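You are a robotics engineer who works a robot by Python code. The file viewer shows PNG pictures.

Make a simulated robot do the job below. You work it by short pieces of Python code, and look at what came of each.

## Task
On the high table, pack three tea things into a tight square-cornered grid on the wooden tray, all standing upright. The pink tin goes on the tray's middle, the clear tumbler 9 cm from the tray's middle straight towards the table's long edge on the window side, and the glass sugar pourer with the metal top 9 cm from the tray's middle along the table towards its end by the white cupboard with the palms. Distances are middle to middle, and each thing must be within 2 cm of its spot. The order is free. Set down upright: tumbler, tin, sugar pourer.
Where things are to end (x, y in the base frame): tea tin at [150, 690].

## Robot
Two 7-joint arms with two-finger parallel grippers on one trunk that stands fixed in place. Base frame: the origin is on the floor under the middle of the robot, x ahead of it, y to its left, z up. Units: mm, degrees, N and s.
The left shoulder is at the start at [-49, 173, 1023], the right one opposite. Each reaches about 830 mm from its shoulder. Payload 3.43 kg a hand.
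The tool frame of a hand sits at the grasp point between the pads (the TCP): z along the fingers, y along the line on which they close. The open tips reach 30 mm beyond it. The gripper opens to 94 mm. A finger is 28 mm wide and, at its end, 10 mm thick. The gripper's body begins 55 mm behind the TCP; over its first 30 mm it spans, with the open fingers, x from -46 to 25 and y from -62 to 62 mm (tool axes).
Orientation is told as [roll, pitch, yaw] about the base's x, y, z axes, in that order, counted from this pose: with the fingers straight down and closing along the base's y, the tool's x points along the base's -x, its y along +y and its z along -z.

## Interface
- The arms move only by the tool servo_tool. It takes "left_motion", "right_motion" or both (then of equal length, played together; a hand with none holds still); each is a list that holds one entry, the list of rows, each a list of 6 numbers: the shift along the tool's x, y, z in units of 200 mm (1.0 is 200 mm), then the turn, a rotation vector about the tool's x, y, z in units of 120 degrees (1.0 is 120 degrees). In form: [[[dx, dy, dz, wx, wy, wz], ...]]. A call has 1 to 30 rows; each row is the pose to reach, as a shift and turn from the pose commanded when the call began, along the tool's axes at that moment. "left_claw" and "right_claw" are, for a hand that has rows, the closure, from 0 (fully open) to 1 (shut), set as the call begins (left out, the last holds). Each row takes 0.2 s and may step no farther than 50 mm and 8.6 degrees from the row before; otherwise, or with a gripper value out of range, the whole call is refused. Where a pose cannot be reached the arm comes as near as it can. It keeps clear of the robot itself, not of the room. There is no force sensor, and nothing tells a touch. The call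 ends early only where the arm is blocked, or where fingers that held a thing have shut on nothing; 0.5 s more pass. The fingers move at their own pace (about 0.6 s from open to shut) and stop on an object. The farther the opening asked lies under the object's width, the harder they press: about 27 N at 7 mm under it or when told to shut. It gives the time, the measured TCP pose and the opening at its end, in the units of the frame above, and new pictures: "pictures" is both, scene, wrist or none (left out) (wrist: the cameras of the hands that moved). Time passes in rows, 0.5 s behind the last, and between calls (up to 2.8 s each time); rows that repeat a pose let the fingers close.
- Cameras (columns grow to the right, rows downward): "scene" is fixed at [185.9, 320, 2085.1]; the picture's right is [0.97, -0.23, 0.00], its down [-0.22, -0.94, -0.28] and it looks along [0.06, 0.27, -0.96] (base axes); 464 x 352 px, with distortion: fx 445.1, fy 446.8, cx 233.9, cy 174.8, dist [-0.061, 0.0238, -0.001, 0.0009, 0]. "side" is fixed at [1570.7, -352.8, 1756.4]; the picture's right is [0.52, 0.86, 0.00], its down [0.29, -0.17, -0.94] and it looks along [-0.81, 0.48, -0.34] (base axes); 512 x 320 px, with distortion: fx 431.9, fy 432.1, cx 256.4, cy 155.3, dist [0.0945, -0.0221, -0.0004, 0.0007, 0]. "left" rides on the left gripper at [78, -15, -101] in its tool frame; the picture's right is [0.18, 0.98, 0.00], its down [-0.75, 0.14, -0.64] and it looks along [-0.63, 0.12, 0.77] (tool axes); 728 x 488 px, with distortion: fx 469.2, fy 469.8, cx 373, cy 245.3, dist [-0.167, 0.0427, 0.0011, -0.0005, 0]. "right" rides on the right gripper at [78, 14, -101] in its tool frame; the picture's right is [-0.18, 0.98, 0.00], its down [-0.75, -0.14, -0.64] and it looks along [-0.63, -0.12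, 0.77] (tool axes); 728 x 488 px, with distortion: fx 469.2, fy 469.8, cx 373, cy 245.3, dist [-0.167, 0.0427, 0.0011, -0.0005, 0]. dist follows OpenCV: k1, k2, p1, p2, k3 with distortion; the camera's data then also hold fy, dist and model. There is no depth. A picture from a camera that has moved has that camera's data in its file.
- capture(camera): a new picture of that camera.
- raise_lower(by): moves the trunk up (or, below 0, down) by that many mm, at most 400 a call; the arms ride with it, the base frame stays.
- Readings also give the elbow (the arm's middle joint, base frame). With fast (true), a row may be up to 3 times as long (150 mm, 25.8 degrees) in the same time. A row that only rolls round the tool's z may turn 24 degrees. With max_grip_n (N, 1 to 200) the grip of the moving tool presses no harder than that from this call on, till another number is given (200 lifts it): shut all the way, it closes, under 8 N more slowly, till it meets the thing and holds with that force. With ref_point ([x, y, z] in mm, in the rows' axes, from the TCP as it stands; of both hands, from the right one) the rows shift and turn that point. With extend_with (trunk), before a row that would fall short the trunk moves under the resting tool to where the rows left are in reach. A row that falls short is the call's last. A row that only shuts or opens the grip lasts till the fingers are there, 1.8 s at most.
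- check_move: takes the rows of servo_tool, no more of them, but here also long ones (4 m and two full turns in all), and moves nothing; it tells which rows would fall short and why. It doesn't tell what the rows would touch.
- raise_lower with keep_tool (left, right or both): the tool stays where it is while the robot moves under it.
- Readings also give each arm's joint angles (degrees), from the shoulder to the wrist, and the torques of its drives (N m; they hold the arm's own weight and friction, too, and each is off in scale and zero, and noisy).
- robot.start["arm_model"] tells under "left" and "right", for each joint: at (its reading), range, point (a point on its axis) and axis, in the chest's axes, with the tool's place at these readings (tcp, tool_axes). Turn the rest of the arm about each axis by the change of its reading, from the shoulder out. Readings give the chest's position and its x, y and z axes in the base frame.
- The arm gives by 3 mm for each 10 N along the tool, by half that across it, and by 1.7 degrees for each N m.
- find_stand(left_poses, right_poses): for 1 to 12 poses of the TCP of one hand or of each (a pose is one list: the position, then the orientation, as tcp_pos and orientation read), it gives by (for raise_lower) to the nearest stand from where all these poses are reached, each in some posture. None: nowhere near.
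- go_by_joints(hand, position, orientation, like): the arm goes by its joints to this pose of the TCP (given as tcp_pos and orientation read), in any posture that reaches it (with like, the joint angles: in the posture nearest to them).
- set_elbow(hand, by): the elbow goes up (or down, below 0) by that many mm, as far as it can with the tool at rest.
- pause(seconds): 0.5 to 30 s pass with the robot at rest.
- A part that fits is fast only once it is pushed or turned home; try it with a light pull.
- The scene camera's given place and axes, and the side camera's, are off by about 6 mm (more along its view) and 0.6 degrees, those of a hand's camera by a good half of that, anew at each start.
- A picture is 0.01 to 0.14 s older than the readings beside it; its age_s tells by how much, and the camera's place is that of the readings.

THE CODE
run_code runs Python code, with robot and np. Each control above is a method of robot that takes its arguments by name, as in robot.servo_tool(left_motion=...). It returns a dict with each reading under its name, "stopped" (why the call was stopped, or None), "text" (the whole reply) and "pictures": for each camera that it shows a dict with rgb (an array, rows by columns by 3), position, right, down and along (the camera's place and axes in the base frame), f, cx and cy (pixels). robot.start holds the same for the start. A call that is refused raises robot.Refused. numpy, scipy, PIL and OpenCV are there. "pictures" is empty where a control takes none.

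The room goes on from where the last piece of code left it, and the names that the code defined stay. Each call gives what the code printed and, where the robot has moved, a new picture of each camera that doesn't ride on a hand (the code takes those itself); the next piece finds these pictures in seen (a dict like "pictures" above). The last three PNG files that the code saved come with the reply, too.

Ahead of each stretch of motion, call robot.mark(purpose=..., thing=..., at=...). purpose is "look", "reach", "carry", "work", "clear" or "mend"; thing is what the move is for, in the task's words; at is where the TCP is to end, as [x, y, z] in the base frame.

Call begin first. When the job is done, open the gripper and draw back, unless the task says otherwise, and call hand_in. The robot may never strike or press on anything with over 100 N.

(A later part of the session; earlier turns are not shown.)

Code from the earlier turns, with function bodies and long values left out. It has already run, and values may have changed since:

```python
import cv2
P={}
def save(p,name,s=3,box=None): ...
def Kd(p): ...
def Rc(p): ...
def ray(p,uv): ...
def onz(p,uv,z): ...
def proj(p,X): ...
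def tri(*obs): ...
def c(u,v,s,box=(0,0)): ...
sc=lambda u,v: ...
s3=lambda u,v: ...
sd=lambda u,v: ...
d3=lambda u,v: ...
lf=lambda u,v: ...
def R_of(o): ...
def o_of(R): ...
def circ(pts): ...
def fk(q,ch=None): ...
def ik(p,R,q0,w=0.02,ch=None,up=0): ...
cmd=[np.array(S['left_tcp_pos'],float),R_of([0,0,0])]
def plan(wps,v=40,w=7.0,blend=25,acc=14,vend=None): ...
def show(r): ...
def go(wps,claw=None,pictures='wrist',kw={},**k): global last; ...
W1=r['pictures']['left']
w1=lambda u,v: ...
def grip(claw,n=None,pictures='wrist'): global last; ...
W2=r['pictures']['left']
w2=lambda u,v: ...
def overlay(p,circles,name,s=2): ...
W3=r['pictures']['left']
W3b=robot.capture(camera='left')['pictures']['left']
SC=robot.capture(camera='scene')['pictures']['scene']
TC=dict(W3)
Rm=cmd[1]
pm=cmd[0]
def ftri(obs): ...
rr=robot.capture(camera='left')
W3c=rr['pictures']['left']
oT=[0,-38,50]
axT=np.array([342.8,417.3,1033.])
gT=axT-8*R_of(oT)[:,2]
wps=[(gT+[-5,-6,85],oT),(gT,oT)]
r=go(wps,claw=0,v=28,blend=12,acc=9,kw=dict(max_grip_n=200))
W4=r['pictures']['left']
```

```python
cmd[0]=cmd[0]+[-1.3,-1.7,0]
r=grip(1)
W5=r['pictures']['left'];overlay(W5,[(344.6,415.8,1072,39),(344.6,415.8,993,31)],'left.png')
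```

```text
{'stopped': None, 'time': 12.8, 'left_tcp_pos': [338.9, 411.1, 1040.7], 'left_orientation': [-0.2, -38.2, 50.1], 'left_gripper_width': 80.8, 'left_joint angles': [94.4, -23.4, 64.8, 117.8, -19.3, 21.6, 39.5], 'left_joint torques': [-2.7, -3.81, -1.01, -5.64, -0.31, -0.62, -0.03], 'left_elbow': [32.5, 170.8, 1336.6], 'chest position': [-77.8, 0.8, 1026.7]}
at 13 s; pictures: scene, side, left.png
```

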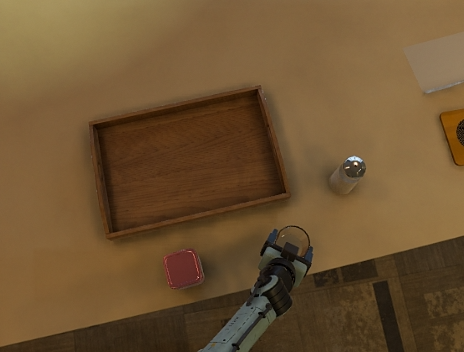

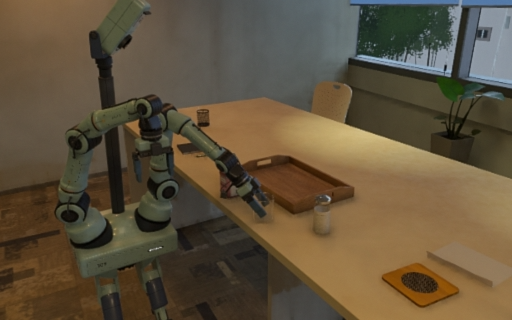

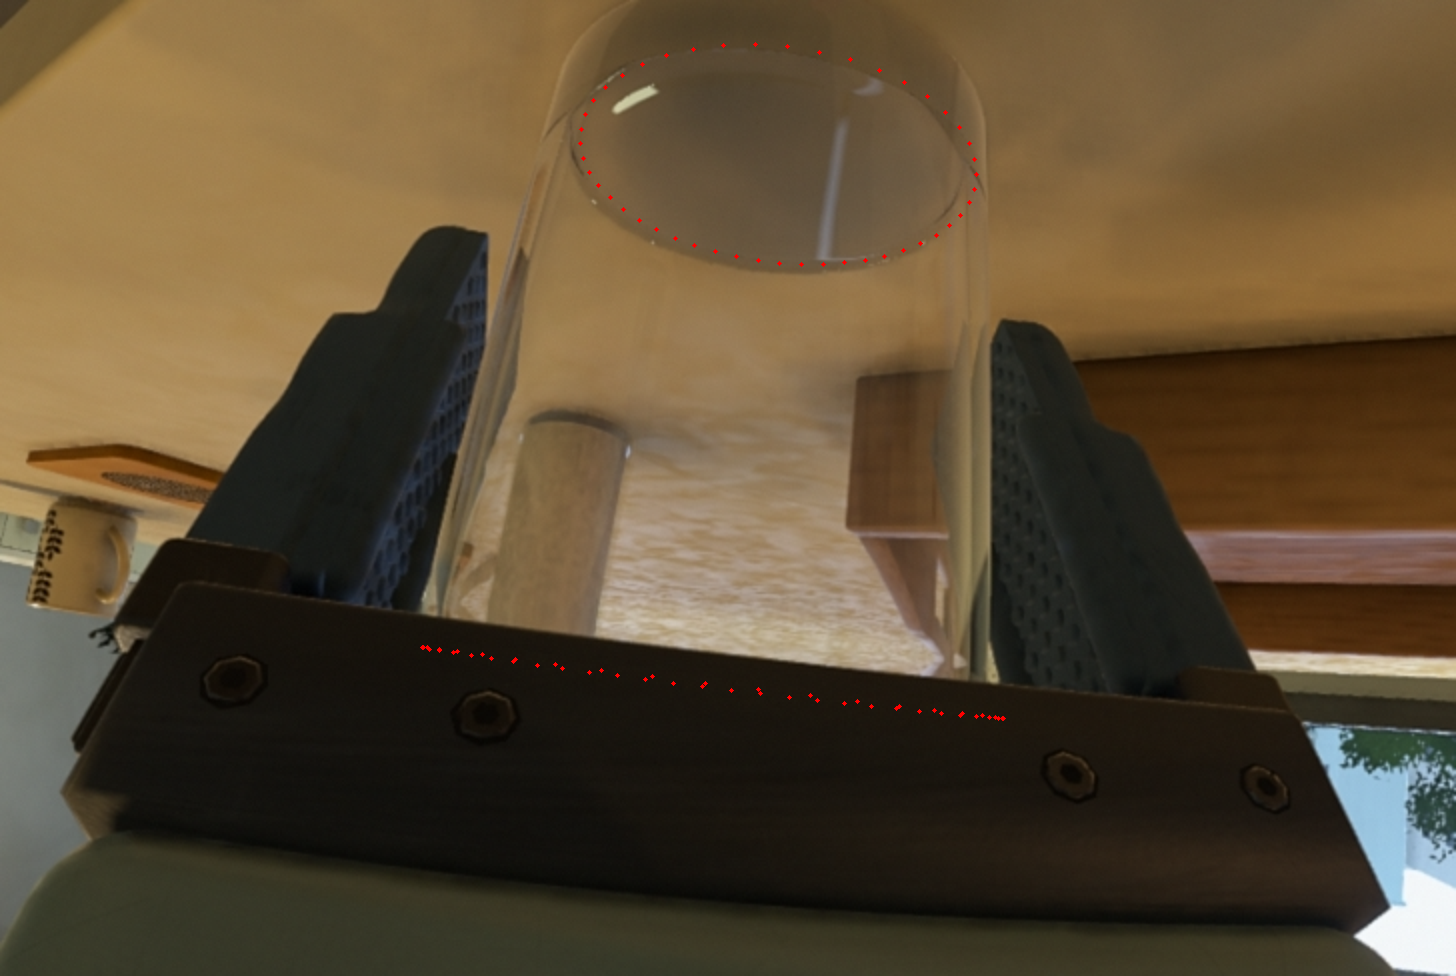

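```python
oT2=[0,-38,80];pT=np.array([150,777,0])-7.6*np.array([np.cos(np.radians(80)),np.sin(np.radians(80)),0])
robot.mark(purpose='carry',thing='clear tumbler',at=[pT[0],pT[1],1046])
r=go([(cmd[0]+[0,0,24],oT)],v=15,acc=6)
W6=r['pictures']['left'];save(np.vstack([W5['rgb'][:350],W6['rgb'][:350]]),'left.png',1.6)
```

```text
{'stopped': None, 'time': 14.1, 'left_tcp_pos': [339.6, 412.5, 1063.9], 'left_orientation': [-0.2, -38.1, 50.1], 'left_gripper_width': 80.8, 'left_joint angles': [89.2, -23.2, 60.1, 114.9, -18.1, 26.3, 37.1], 'left_joint torques': [-3.06, -4.81, -1.04, -7.42, -0.36, -0.73, -0.06], 'left_elbow': [19.9, 171.6, 1339.3], 'chest position': [-77.7, 0.9, 1026.7]}
at 14 s; pictures: scene, side, left.png
```

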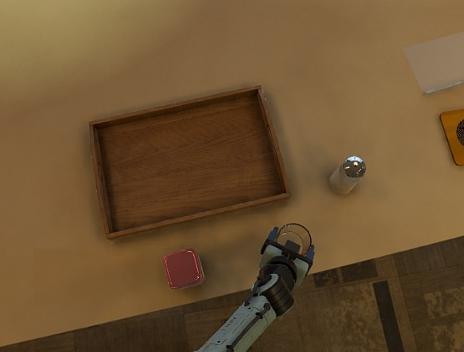

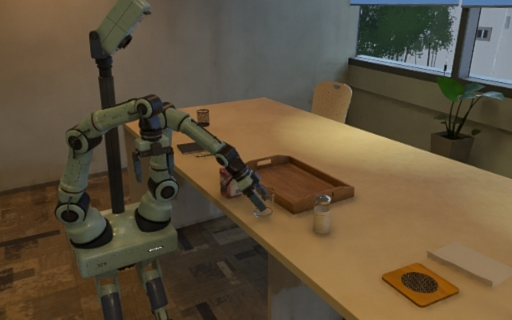

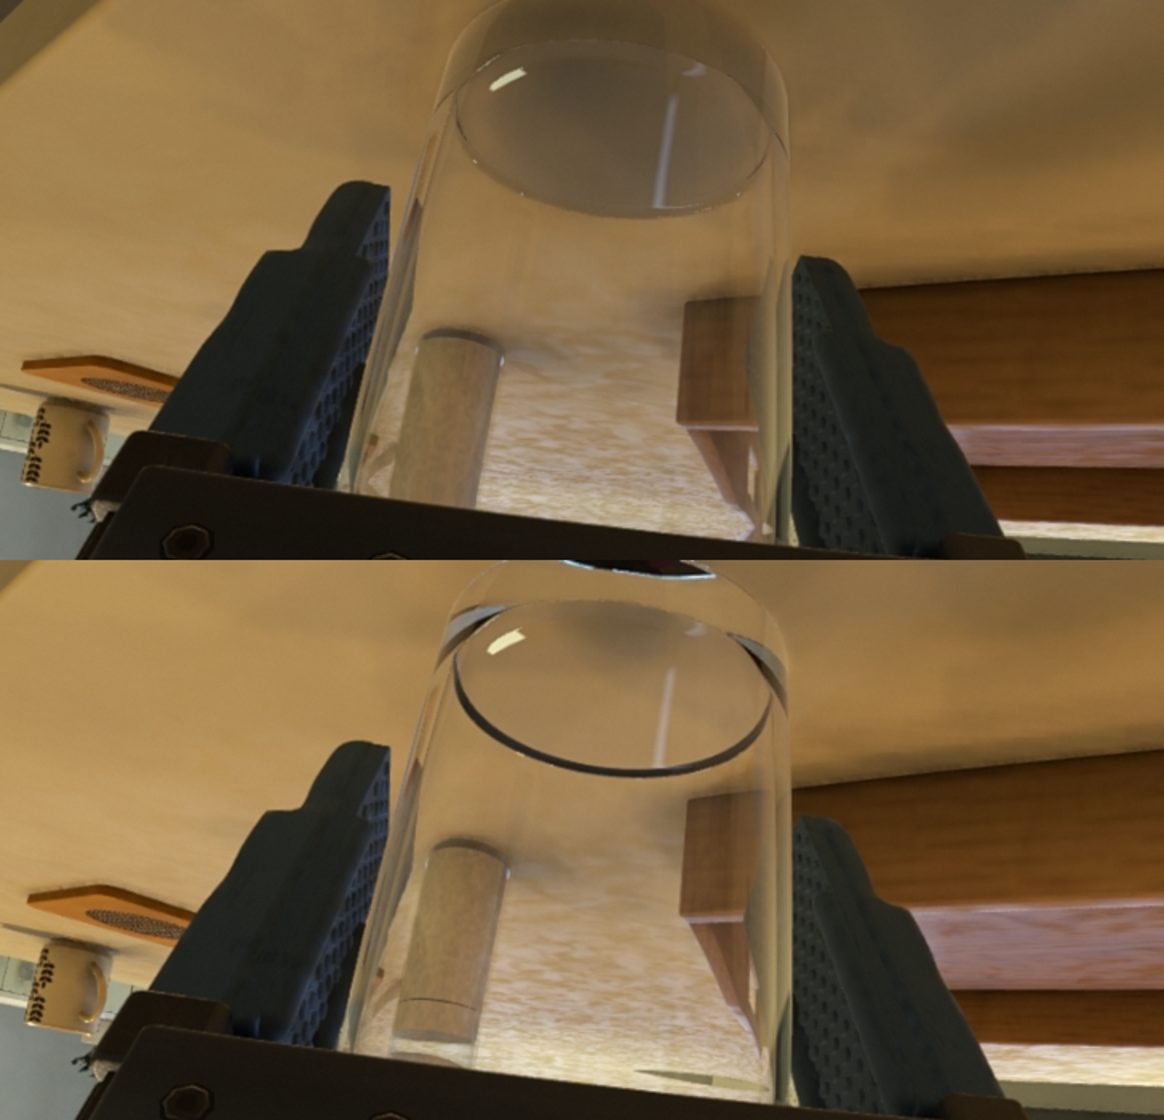

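```python
def fixc(p):
    q=dict(p);Rt=np.array([TC['right'],TC['down'],TC['along']]) # cam<-tool
    R=Rc(p).T@Rt; q['position']=p['position']+R@np.array([0,2.4,0]);return q
w3=lambda u,v:(fixc(W3b),c(u,v,4,(240,110)))
f=lambda W,u,v:(fixc(W),c(u,v,2))
print('floor corner',tri(w3(965,284),f(W2,1257,563)),tri(w3(965,284),f(W2,1257,563),f(W1,1198,460)))
print('top inner',tri(w3(957,412),s3(771,268)))
for y in (824,827,830):
    for a in [w3(965,284),w3(957,412),f(W2,1257,563),f(W2,1255,630),f(W1,1198,460)]:
        o,v=ray(*a);print((o+v*(y-o[1])/v[1]),end=' ')
    print()
for a in [f(W3,668,38),f(W3,820,200)]:
    o,v=ray(*a);print('floor edge',[(o+v*(x-o[0])/v[0]) for x in (363,366,369)])
for a in [f(W1,1200,132),f(W2,1450,253),f(W4,1450,329),f(W4,1450,524),f(P['left'],1196,381)]:
    o,v=ray(*a);print('table',[(o+v*(y-o[1])/v[1]) for y in (530,533)])
wps=[([cmd[0][0],cmd[0][1]+4,1112],oT),([250,600,1122],[0,-38,65]),([pT[0],pT[1],1095],oT2),([pT[0],pT[1],1064],oT2)]
rows,path,_=plan(wps,v=34,blend=16,acc=9);print(path)
ck=robot.check_move(left_motion=[rows])['text'];print(ck)
if ck.startswith('every'):
    r=go(wps,v=34,blend=16,acc=9)
    W7=r['pictures']['left'];save(W7,'left.png',2)
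```

```text
floor corner (array([372.7, 840.8, 986. ]), [0.5, 0.5]) (array([373. , 840.8, 986. ]), [0.3, 0.8, 0.5])
top inner (array([ 368.9,  831.9, 1023.1]), [1.0, 1.0])
[367.1 824.  993.2] [ 367.1  824.  1025.6] [368.5 824.  988.9] [ 368.9  824.  1022.7] [368.7 824.  991.1] 
[368.2 827.  992. ] [ 368.2  827.  1024.6] [369.2 827.  988.3] [ 369.6  827.  1022.3] [369.6 827.  990.2] 
[369.3 830.  990.7] [ 369.3  830.  1023.6] [369.9 830.  987.8] [ 370.2  830.  1021.9] [370.4 830.  989.3] 
floor edge [array([363. , 575.5, 995.1]), array([366. , 578.8, 991.6]), array([369. , 582.1, 988.1])]
floor edge [array([363. , 664.7, 995.5]), array([366. , 669.8, 992. ]), array([369. , 675. , 988.5])]
table [array([281., 530., 982.]), array([281.8, 533. , 979.9])]
table [array([262. , 530. , 981.7]), array([262.1, 533. , 980.2])]
table [array([237.7, 530. , 981.7]), array([237.3, 533. , 980.4])]
table [array([ 240.4,  530. , 1024.9]), array([ 240. ,  533. , 1024.2])]
table [array([377.8, 530. , 985. ]), array([380.1, 533. , 980.7])]
[[ 338.3  412.3 1069.4]
 [ 338.2  413.8 1083.9]
 [ 336.5  419.  1103.3]
 [ 326.6  440.2 1113. ]
 [ 312.4  469.9 1114.9]
 [ 298.   499.8 1116.6]
 [ 283.7  529.8 1118.2]
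 [ 269.3  559.7 1119.8]
 [ 254.8  589.5 1121. ]
 [ 238.9  618.4 1118.9]
 [ 222.1  646.7 1114.6]
 [ 205.2  675.  1110.1]
 [ 188.3  703.3 1105.6]
 [ 171.4  731.5 1101. ]
 [ 156.3  756.7 1095.2]
 [ 150.   767.3 1082.7]
 [ 148.9  769.2 1069.8]
 [ 148.7  769.5 1064. ]]
every row is in reach
{'stopped': None, 'time': 18.1, 'left_tcp_pos': [149.4, 771.8, 1064.9], 'left_orientation': [0.0, -38.1, 80.0], 'left_gripper_width': 80.6, 'left_joint angles': [91.6, 14.0, 31.4, 71.7, -27.2, 39.5, 26.8], 'left_joint torques': [0.04, -18.98, 1.42, -7.35, -0.38, -1.01, 0.01], 'left_elbow': [-1.2, 378.8, 1270.1], 'chest position': [-78.1, 1.1, 1026.2]}
at 18 s; pictures: scene, side, left.png
```

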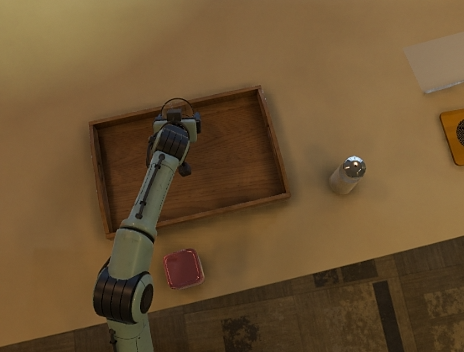

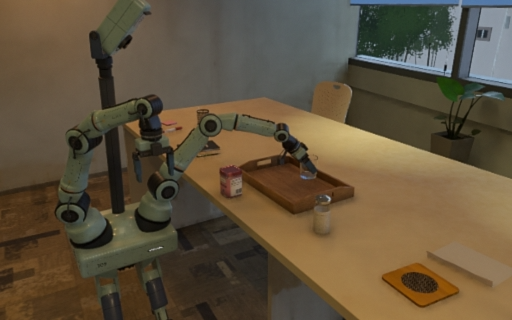

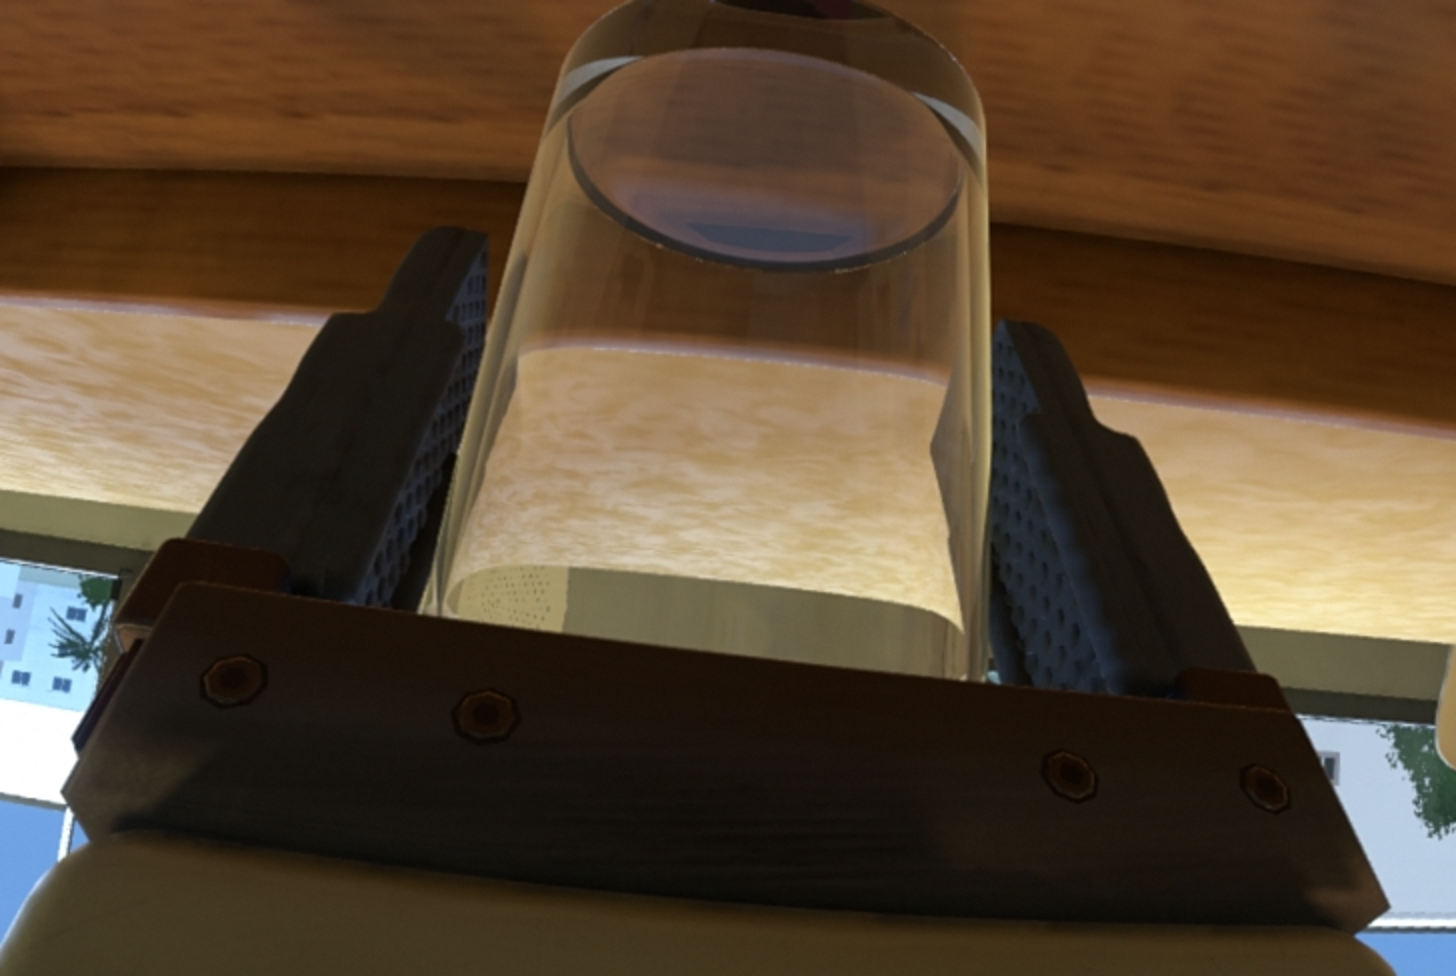

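```python
for a in [f(W7,300,172),f(W7,1100,234),f(W7,200,305),f(W7,1200,395)]:
    o,v=ray(*a);print([(o+v*(y-o[1])/v[1]) for y in (827,830,833)])
r=go([([148.5,768,1046.5],oT2)],v=8,acc=3)
W8=r['pictures']['left'];save(np.vstack([W7['rgb'][:350],W8['rgb'][:350]]),'left.png',1.6)
```

```text
[array([259.8, 827. , 993.3]), array([261.8, 830. , 991.5]), array([263.8, 833. , 989.8])]
[array([ 79.5, 827. , 992.9]), array([ 78.5, 830. , 991.2]), array([ 77.5, 833. , 989.5])]
[array([ 275.8,  827. , 1027.7]), array([ 278.1,  830. , 1026.5]), array([ 280.4,  833. , 1025.4])]
[array([  57.8,  827. , 1027.1]), array([  56.4,  830. , 1025.9]), array([  55.1,  833. , 1024.8])]
{'stopped': None, 'time': 19.3, 'left_tcp_pos': [149.1, 768.1, 1050.6], 'left_orientation': [0.2, -38.2, 79.9], 'left_gripper_width': 80.6, 'left_joint angles': [91.1, 14.0, 30.5, 74.6, -28.2, 36.6, 28.4], 'left_joint torques': [-0.14, -18.29, 1.29, -6.62, -0.35, -0.75, -0.01], 'left_elbow': [-1.2, 378.8, 1270.1], 'chest position': [-78.1, 1.0, 1026.2]}
at 19 s; pictures: scene, side, left.png
```

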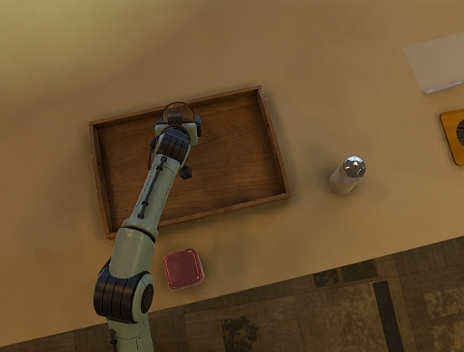

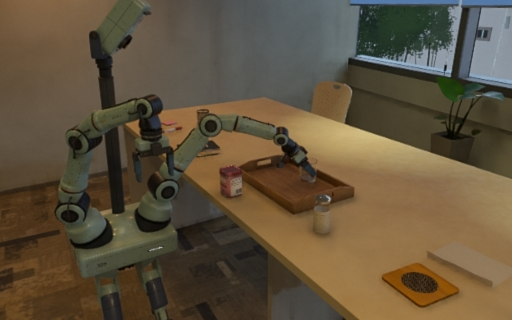

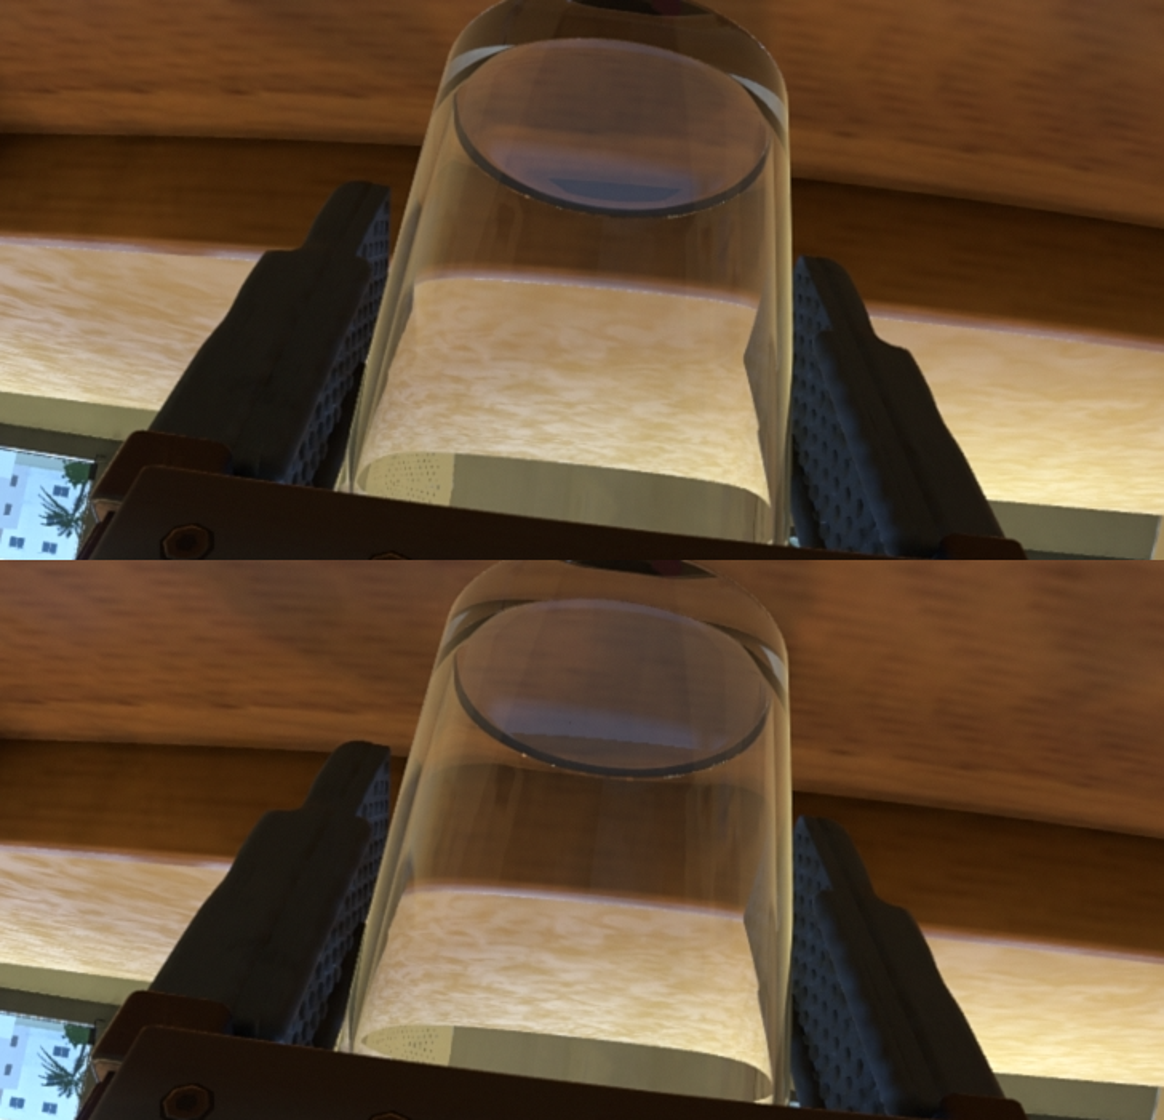

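```python
r=go([([148.5,768,1044.0],oT2)],v=8,acc=8)
W9=r['pictures']['left'];save(np.vstack([W8['rgb'][:350],W9['rgb'][:350]]),'left.png',1.6)
save(P['scene'],'scene_c.png',16,(155,240,215,300))
```

```text
{'stopped': None, 'time': 19.9, 'left_tcp_pos': [148.9, 767.9, 1050.5], 'left_orientation': [-0.2, -38.4, 80.1], 'left_gripper_width': 80.7, 'left_joint angles': [91.1, 14.0, 30.4, 74.8, -28.1, 36.2, 28.5], 'left_joint torques': [-0.63, -14.04, 1.6, -4.71, -0.11, -0.28, -0.09], 'left_elbow': [-1.2, 378.8, 1270.1], 'chest position': [-78.2, 0.5, 1026.3]}
at 20 s; pictures: scene, side, left.png, scene_c.png
```

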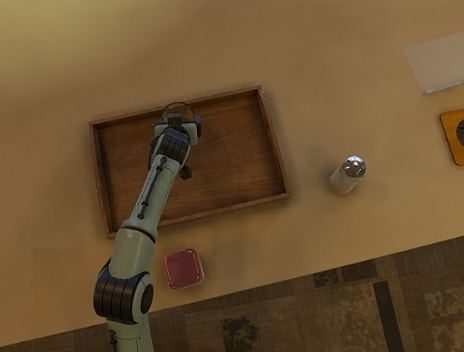

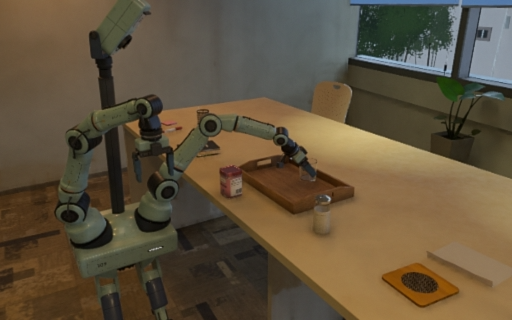

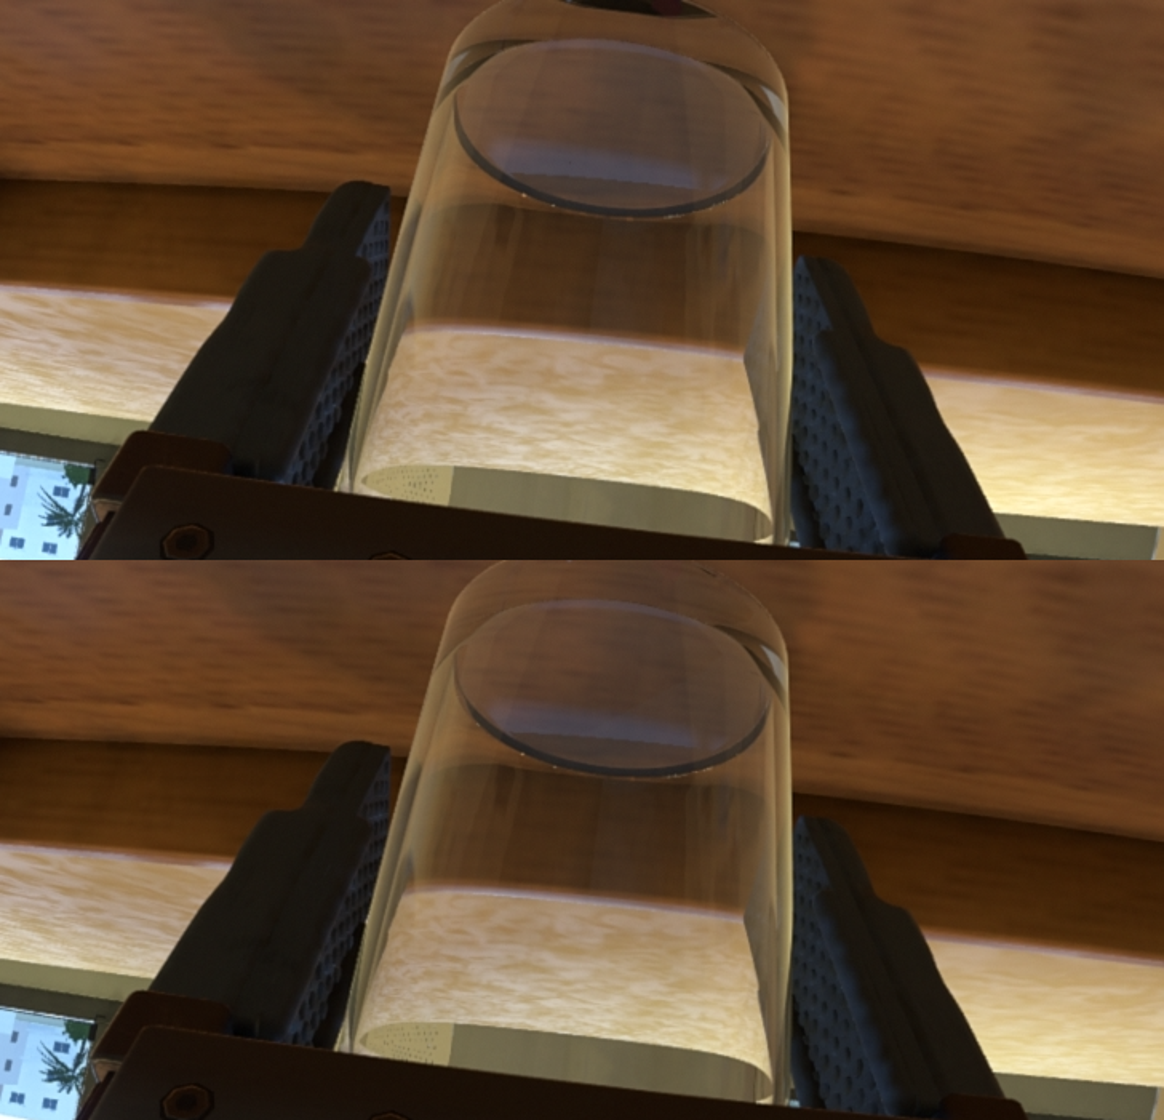

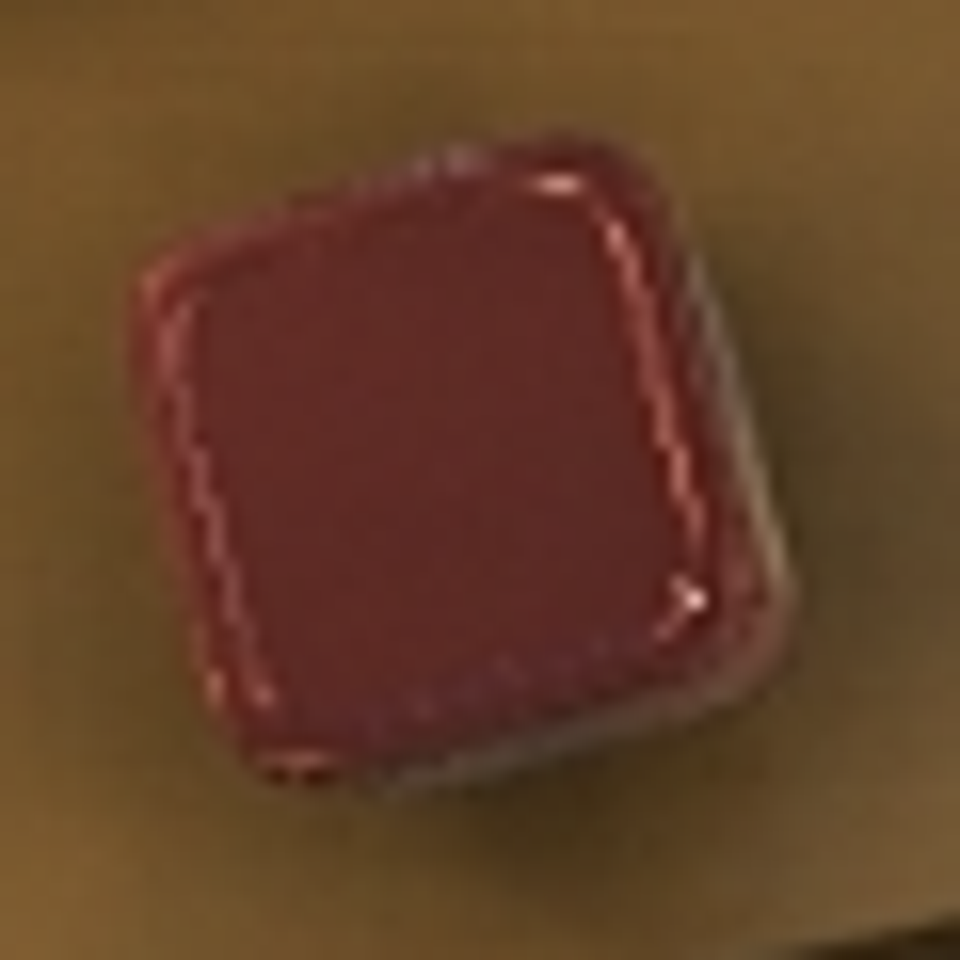

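```python
s16=lambda u,v:(P['scene'],c(u,v,16,(155,240)))
for a,b in [((137,400),(195,670)),((215,235),(480,143)),((672,230),(745,540)),((370,780),(660,685))]:
    A,B=onz(*s16(*a),1094),onz(*s16(*b),1094);print(A,B,np.degrees(np.arctan2(*(B-A)[1::-1])))
oN=[0,-20,92];gN=np.array([91.,417,1065]);preN=np.array([91.5,402,1142.])
up=cmd[0]+[-6,-34,78]
wps=[(up,oT2),([105,500,1168],[0,-23,90]),(preN,oN)]
rows,path,_=plan(wps+[(gN,oN)],v=42,blend=18,acc=12);ck=robot.check_move(left_motion=[rows])['text'];print(ck)
print(plan(wps,v=42,blend=18,acc=12)[1])
if ck.startswith('every'):
    robot.mark(purpose='clear',thing='clear tumbler',at=up.tolist())
    grip(0,pictures=None)
    robot.mark(purpose='reach',thing='pink tin',at=gN.tolist())
    r=go(wps,v=42,blend=18,acc=12)
    N1=r['pictures']['left'];save(N1,'left.png',2)
```

```text
[  52.7  434.4 1094. ] [  53.5  397.  1094. ] -88.74845613047104
[  67.5  454.1 1094. ] [ 105.9  458.2 1094. ] 6.0938273938114405
[ 129.3  440.5 1094. ] [ 130.3  397.1 1094. ] -88.72242410229377
[  73.9  377.4 1094. ] [ 114.9  380.8 1094. ] 4.788692629160243
every row is in reach
[[ 148.   765.  1050.9]
 [ 146.7  757.6 1067.8]
 [ 144.6  745.7 1094.4]
 [ 140.8  723.3 1121.1]
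 [ 134.9  686.4 1131.3]
 [ 128.7  647.6 1139. ]
 [ 122.4  608.8 1146.6]
 [ 116.2  569.9 1154.3]
 [ 110.   531.1 1161.8]
 [ 104.   492.4 1164.2]
 [  98.8  455.1 1156.1]
 [  94.9  426.9 1148.6]
 [  92.5  409.2 1143.9]
 [  91.5  402.  1142. ]]
{'stopped': None, 'time': 20.5, 'left_tcp_pos': [150.3, 767.9, 1045.8], 'left_orientation': [-0.2, -37.9, 80.0], 'left_gripper_width': 94.0, 'left_joint angles': [91.1, 14.4, 30.5, 74.6, -28.0, 36.6, 28.3], 'left_joint torques': [-0.47, -17.05, 1.3, -6.22, -0.38, -0.59, 0.02], 'left_elbow': [-5.3, 381.1, 1267.4], 'chest position': [-78.1, 0.7, 1026.2]}
{'stopped': None, 'time': 23.9, 'left_tcp_pos': [93.9, 400.7, 1143.8], 'left_orientation': [0.1, -20.2, 92.0], 'left_gripper_width': 94.0, 'left_joint angles': [93.1, -49.6, 19.9, 118.5, 11.4, 68.3, 17.6], 'left_joint torques': [-1.35, -0.14, -1.94, -5.41, -0.23, -0.41, -0.05], 'left_elbow': [14.7, 43.8, 1315.5], 'chest position': [-78.0, 0.8, 1026.7]}
at 24 s; pictures: scene, side, left.png
```

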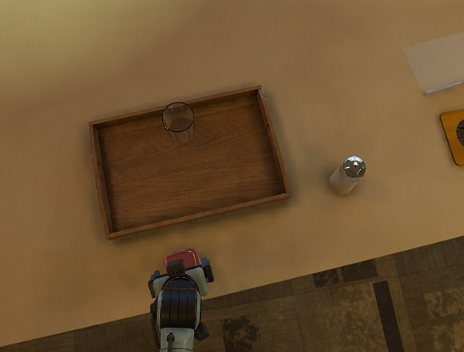

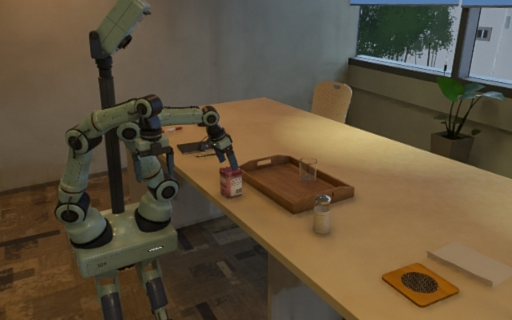

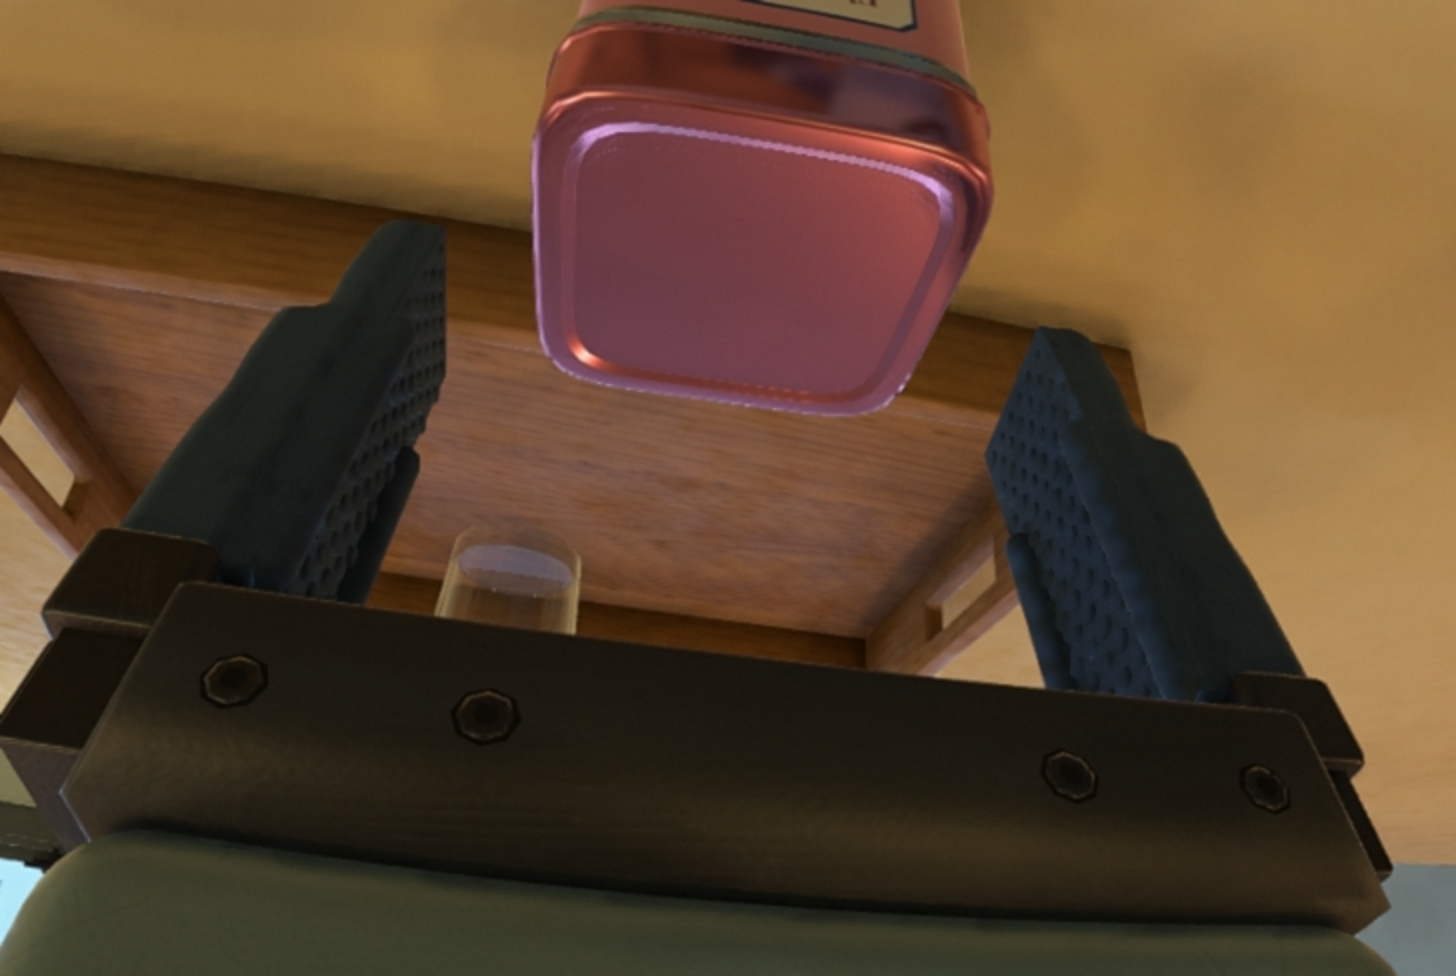

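```python
for z in (1090,1093,1096):
    E=[]
    for a,b in [((533,170),(538,320)),((984,230),(915,365)),((630,96),(920,143)),((600,383),(820,413))]:
        A,B=onz(*f(N1,*a),z),onz(*f(N1,*b),z);E.append((A+B)/2);print(z,A,B,round(np.degrees(np.arctan2(*(B-A)[1::-1])),1))
    print('centre',(E[0][0]+E[1][0])/2,(E[2][1]+E[3][1])/2,'size',E[0][0]-E[1][0],E[3][1]-E[2][1])
overlay(seen['scene'],[(150,777,1082,39)],'scene_c.png',3)
```

```text
1090 [ 130.   406.1 1090. ] [ 128.   445.6 1090. ] 92.8
1090 [  52.9  399.1 1090. ] [  51.   438.3 1090. ] 92.8
1090 [ 115.6  387.5 1090. ] [  70.1  384.6 1090. ] -176.4
1090 [ 114.   463.6 1090. ] [  65.   460.8 1090. ] -176.6
centre 90.47681621755066 424.10404144651613 size 77.07488489231963 76.18087153173366
1093 [ 129.5  403.3 1093. ] [ 127.6  441.8 1093. ] 92.8
1093 [  54.3  396.5 1093. ] [  52.4  434.7 1093. ] 92.8
1093 [ 115.5  385.1 1093. ] [  71.1  382.3 1093. ] -176.4
1093 [ 113.9  459.4 1093. ] [  66.1  456.6 1093. ] -176.6
centre 90.95829373287808 420.87285715621715 size 75.15454480880838 74.28280601527399
1096 [ 129.   400.5 1096. ] [ 127.1  438.1 1096. ] 92.8
1096 [  55.7  393.9 1096. ] [  53.9  431.1 1096. ] 92.8
1096 [ 115.3  382.8 1096. ] [  72.   380.1 1096. ] -176.4
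1096 [ 113.8  455.2 1096. ] [  67.2  452.5 1096. ] -176.6
centre 91.43977124820552 417.64167286591805 size 73.23420472529716 72.38474049881438
at 24 s; pictures: scene_c.png
```

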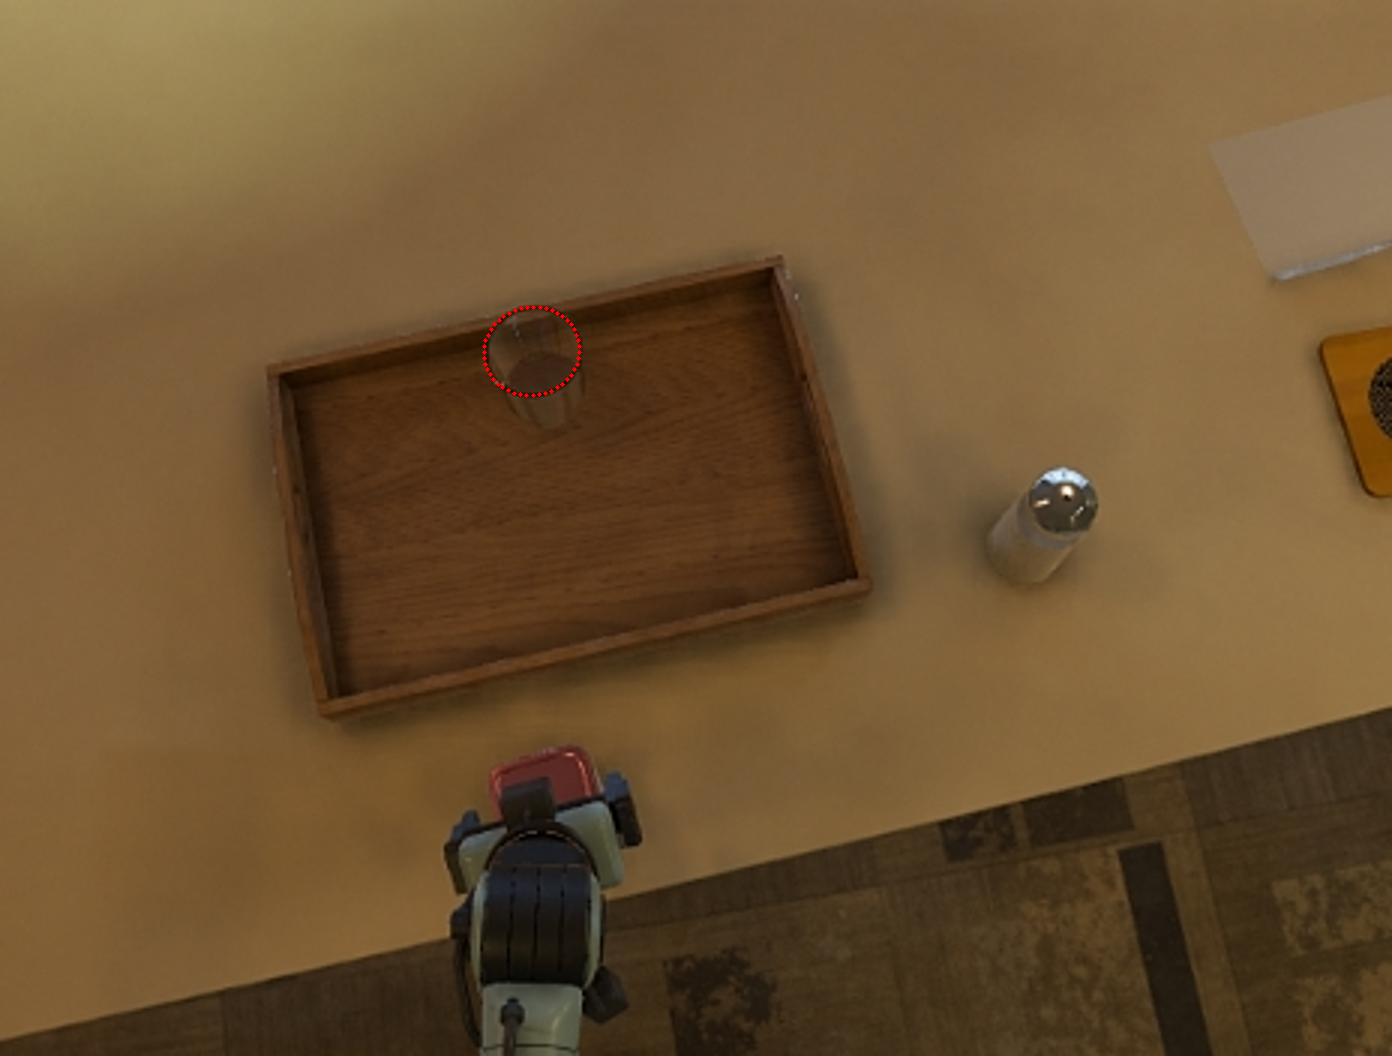

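```python
cmd[0]=cmd[0]+[1.4,-0.3,1.0]
oN=[0,-20,93.2];gN=np.array([91.2,418.3,1064])
robot.mark(purpose='reach',thing='pink tin',at=gN.tolist())
r=go([(gN,oN)],v=26,acc=9,pictures=None)
if np.linalg.norm(np.array(r['left_tcp_pos'])-gN)<4 and not r['stopped']:
    r=grip(1)
    N2=r['pictures']['left'];save(N2,'left.png',2);rN=r
```

```text
{'stopped': None, 'time': 25.5, 'left_tcp_pos': [92.6, 418.5, 1066.2], 'left_orientation': [-0.4, -20.0, 93.2], 'left_gripper_width': 94.0, 'left_joint angles': [95.1, -45.6, 24.7, 130.0, 13.8, 52.3, 18.0], 'left_joint torques': [-1.97, -1.01, -1.95, -5.45, -0.13, -0.39, 0.02], 'left_elbow': [23.9, 64.7, 1322.5], 'chest position': [-78.0, 0.8, 1026.4]}
{'stopped': None, 'time': 26.5, 'left_tcp_pos': [92.1, 418.5, 1066.1], 'left_orientation': [-0.3, -20.0, 93.2], 'left_gripper_width': 85.1, 'left_joint angles': [95.1, -45.6, 24.6, 130.1, 13.7, 52.3, 18.0], 'left_joint torques': [-1.79, -1.08, -2.21, -5.86, -0.14, -0.3, -0.06], 'left_elbow': [20.2, 66.4, 1320.4], 'chest position': [-78.0, 0.8, 1026.4]}
at 27 s; pictures: scene, side, left.png
```

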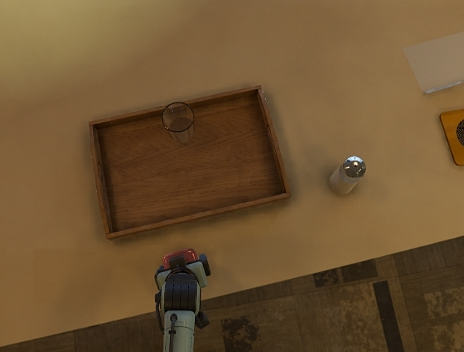

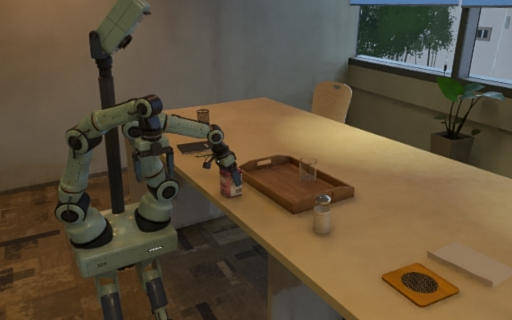

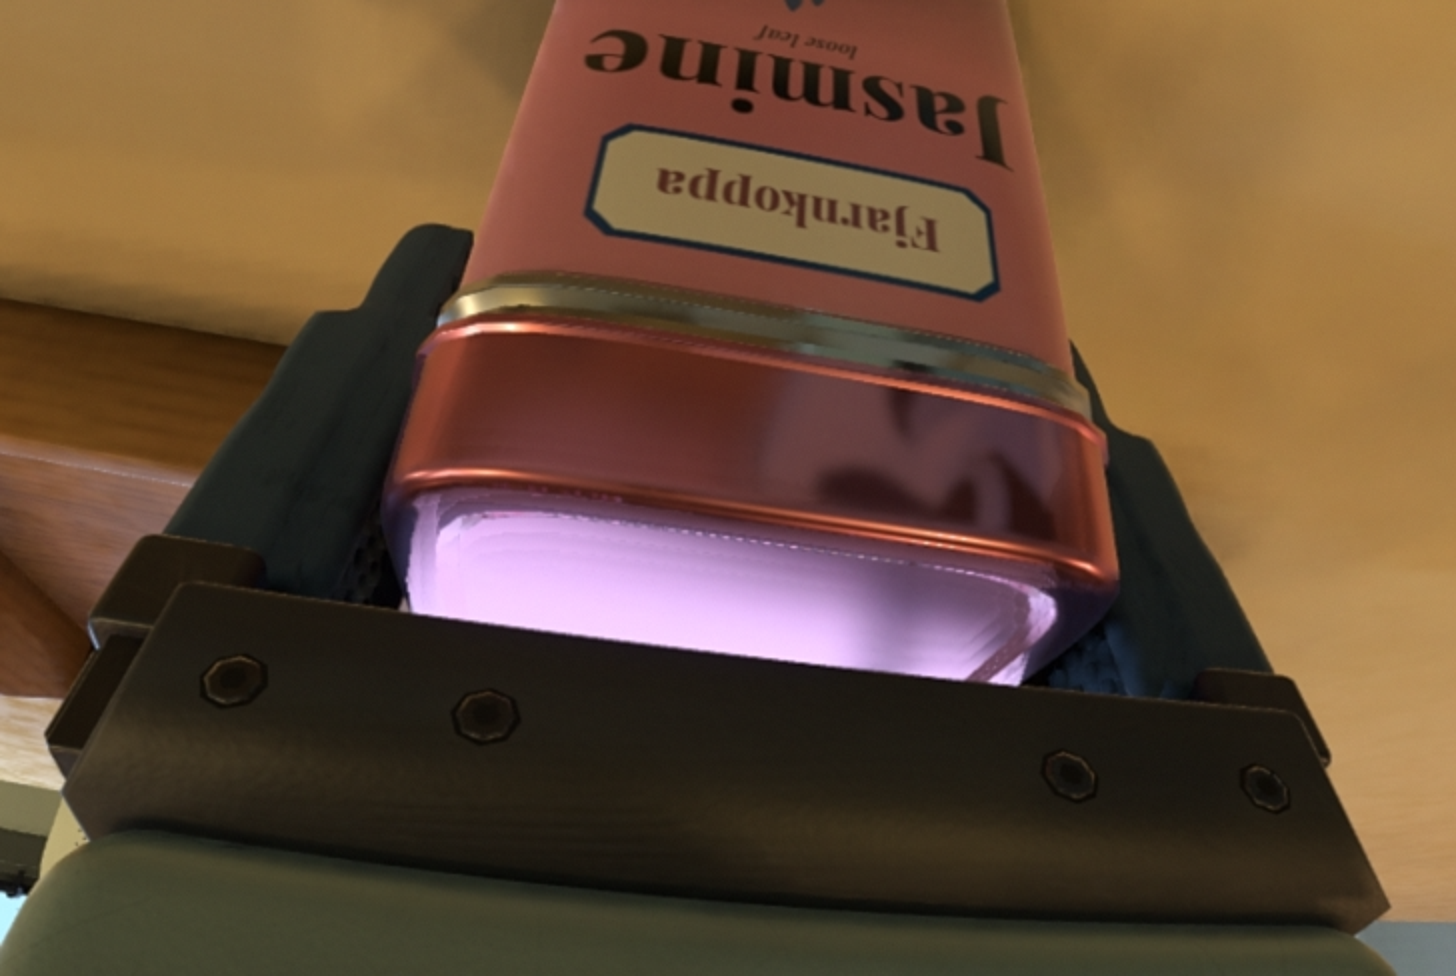

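```python
print('near face',tri(f(N1,908,31),f(N2,980,302)))
oN2=[0,-20,90];pN=np.array([150,686.,1076])
robot.mark(purpose='carry',thing='pink tin',at=pN.tolist())
wps=[(gN+[0,3,76],oN),([138,605,1146],[0,-20,90.5]),([149.6,680,1128],oN2),([149.6,684,1092],oN2)]
rows,path,_=plan(wps,v=36,blend=14,acc=9);print(path)
ck=robot.check_move(left_motion=[rows])['text'];print(ck)
if ck.startswith('every'):
    r=go([(gN+[0,0,14],oN)],v=15,acc=7)
    N3=r['pictures']['left']
    g=lambda W:cv2.cvtColor(W['rgb'],cv2.COLOR_RGB2GRAY)
    m=cv2.matchTemplate(g(N3),g(N2)[55:150,290:500],cv2.TM_CCOEFF_NORMED);_,mx,_,loc=cv2.minMaxLoc(m);print(mx,loc)
    if mx>.8 and abs(loc[0]-290)<4 and abs(loc[1]-55)<4:
        r=go(wps,v=36,blend=14,acc=9)
    N4=r['pictures']['left'];save(N4,'left.png',2)
    save(robot.capture(camera='scene')['pictures']['scene'],'scene_c.png',8,(130,85,240,195))
    save(robot.capture(camera='side')['pictures']['side'],'side_c.png',8,(240,125,360,225))
```

```text
near face (array([  73. ,  378.6, 1068.9]), [0.1, 0.1])
[[  91.2  418.5 1069.8]
 [  91.2  419.1 1083.6]
 [  91.2  420.  1105.3]
 [  92.1  424.3 1131.7]
 [  98.4  449.5 1140.8]
 [ 106.7  482.3 1142. ]
 [ 115.1  515.2 1143.1]
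 [ 123.5  548.1 1144.1]
 [ 131.9  580.9 1145.2]
 [ 139.1  613.7 1143.3]
 [ 144.4  646.4 1136. ]
 [ 148.3  672.2 1126.6]
 [ 149.5  681.2 1110.8]
 [ 149.6  683.3 1097.7]
 [ 149.6  684.  1092. ]]
every row is in reach
{'stopped': None, 'time': 27.6, 'left_tcp_pos': [92.0, 419.9, 1079.8], 'left_orientation': [-0.3, -20.0, 93.2], 'left_gripper_width': 85.1, 'left_joint angles': [94.8, -46.0, 23.7, 127.9, 13.1, 55.0, 18.1], 'left_joint torques': [-1.66, -1.77, -1.98, -6.86, -0.24, -0.35, 0.05], 'left_elbow': [22.9, 63.4, 1321.0], 'chest position': [-78.0, 0.9, 1026.4]}
0.9977859258651733 (290, 55)
{'stopped': None, 'time': 30.8, 'left_tcp_pos': [147.9, 685.6, 1093.3], 'left_orientation': [0.3, -20.1, 90.1], 'left_gripper_width': 85.1, 'left_joint angles': [100.2, 9.7, 46.2, 69.2, -23.8, 66.6, 35.4], 'left_joint torques': [-0.76, -14.74, 1.37, -6.65, -0.48, -0.48, 0.04], 'left_elbow': [-5.2, 358.8, 1284.7], 'chest position': [-77.9, 1.0, 1026.5]}
at 31 s; pictures: scene, side, left.png, scene_c.png, side_c.png
```

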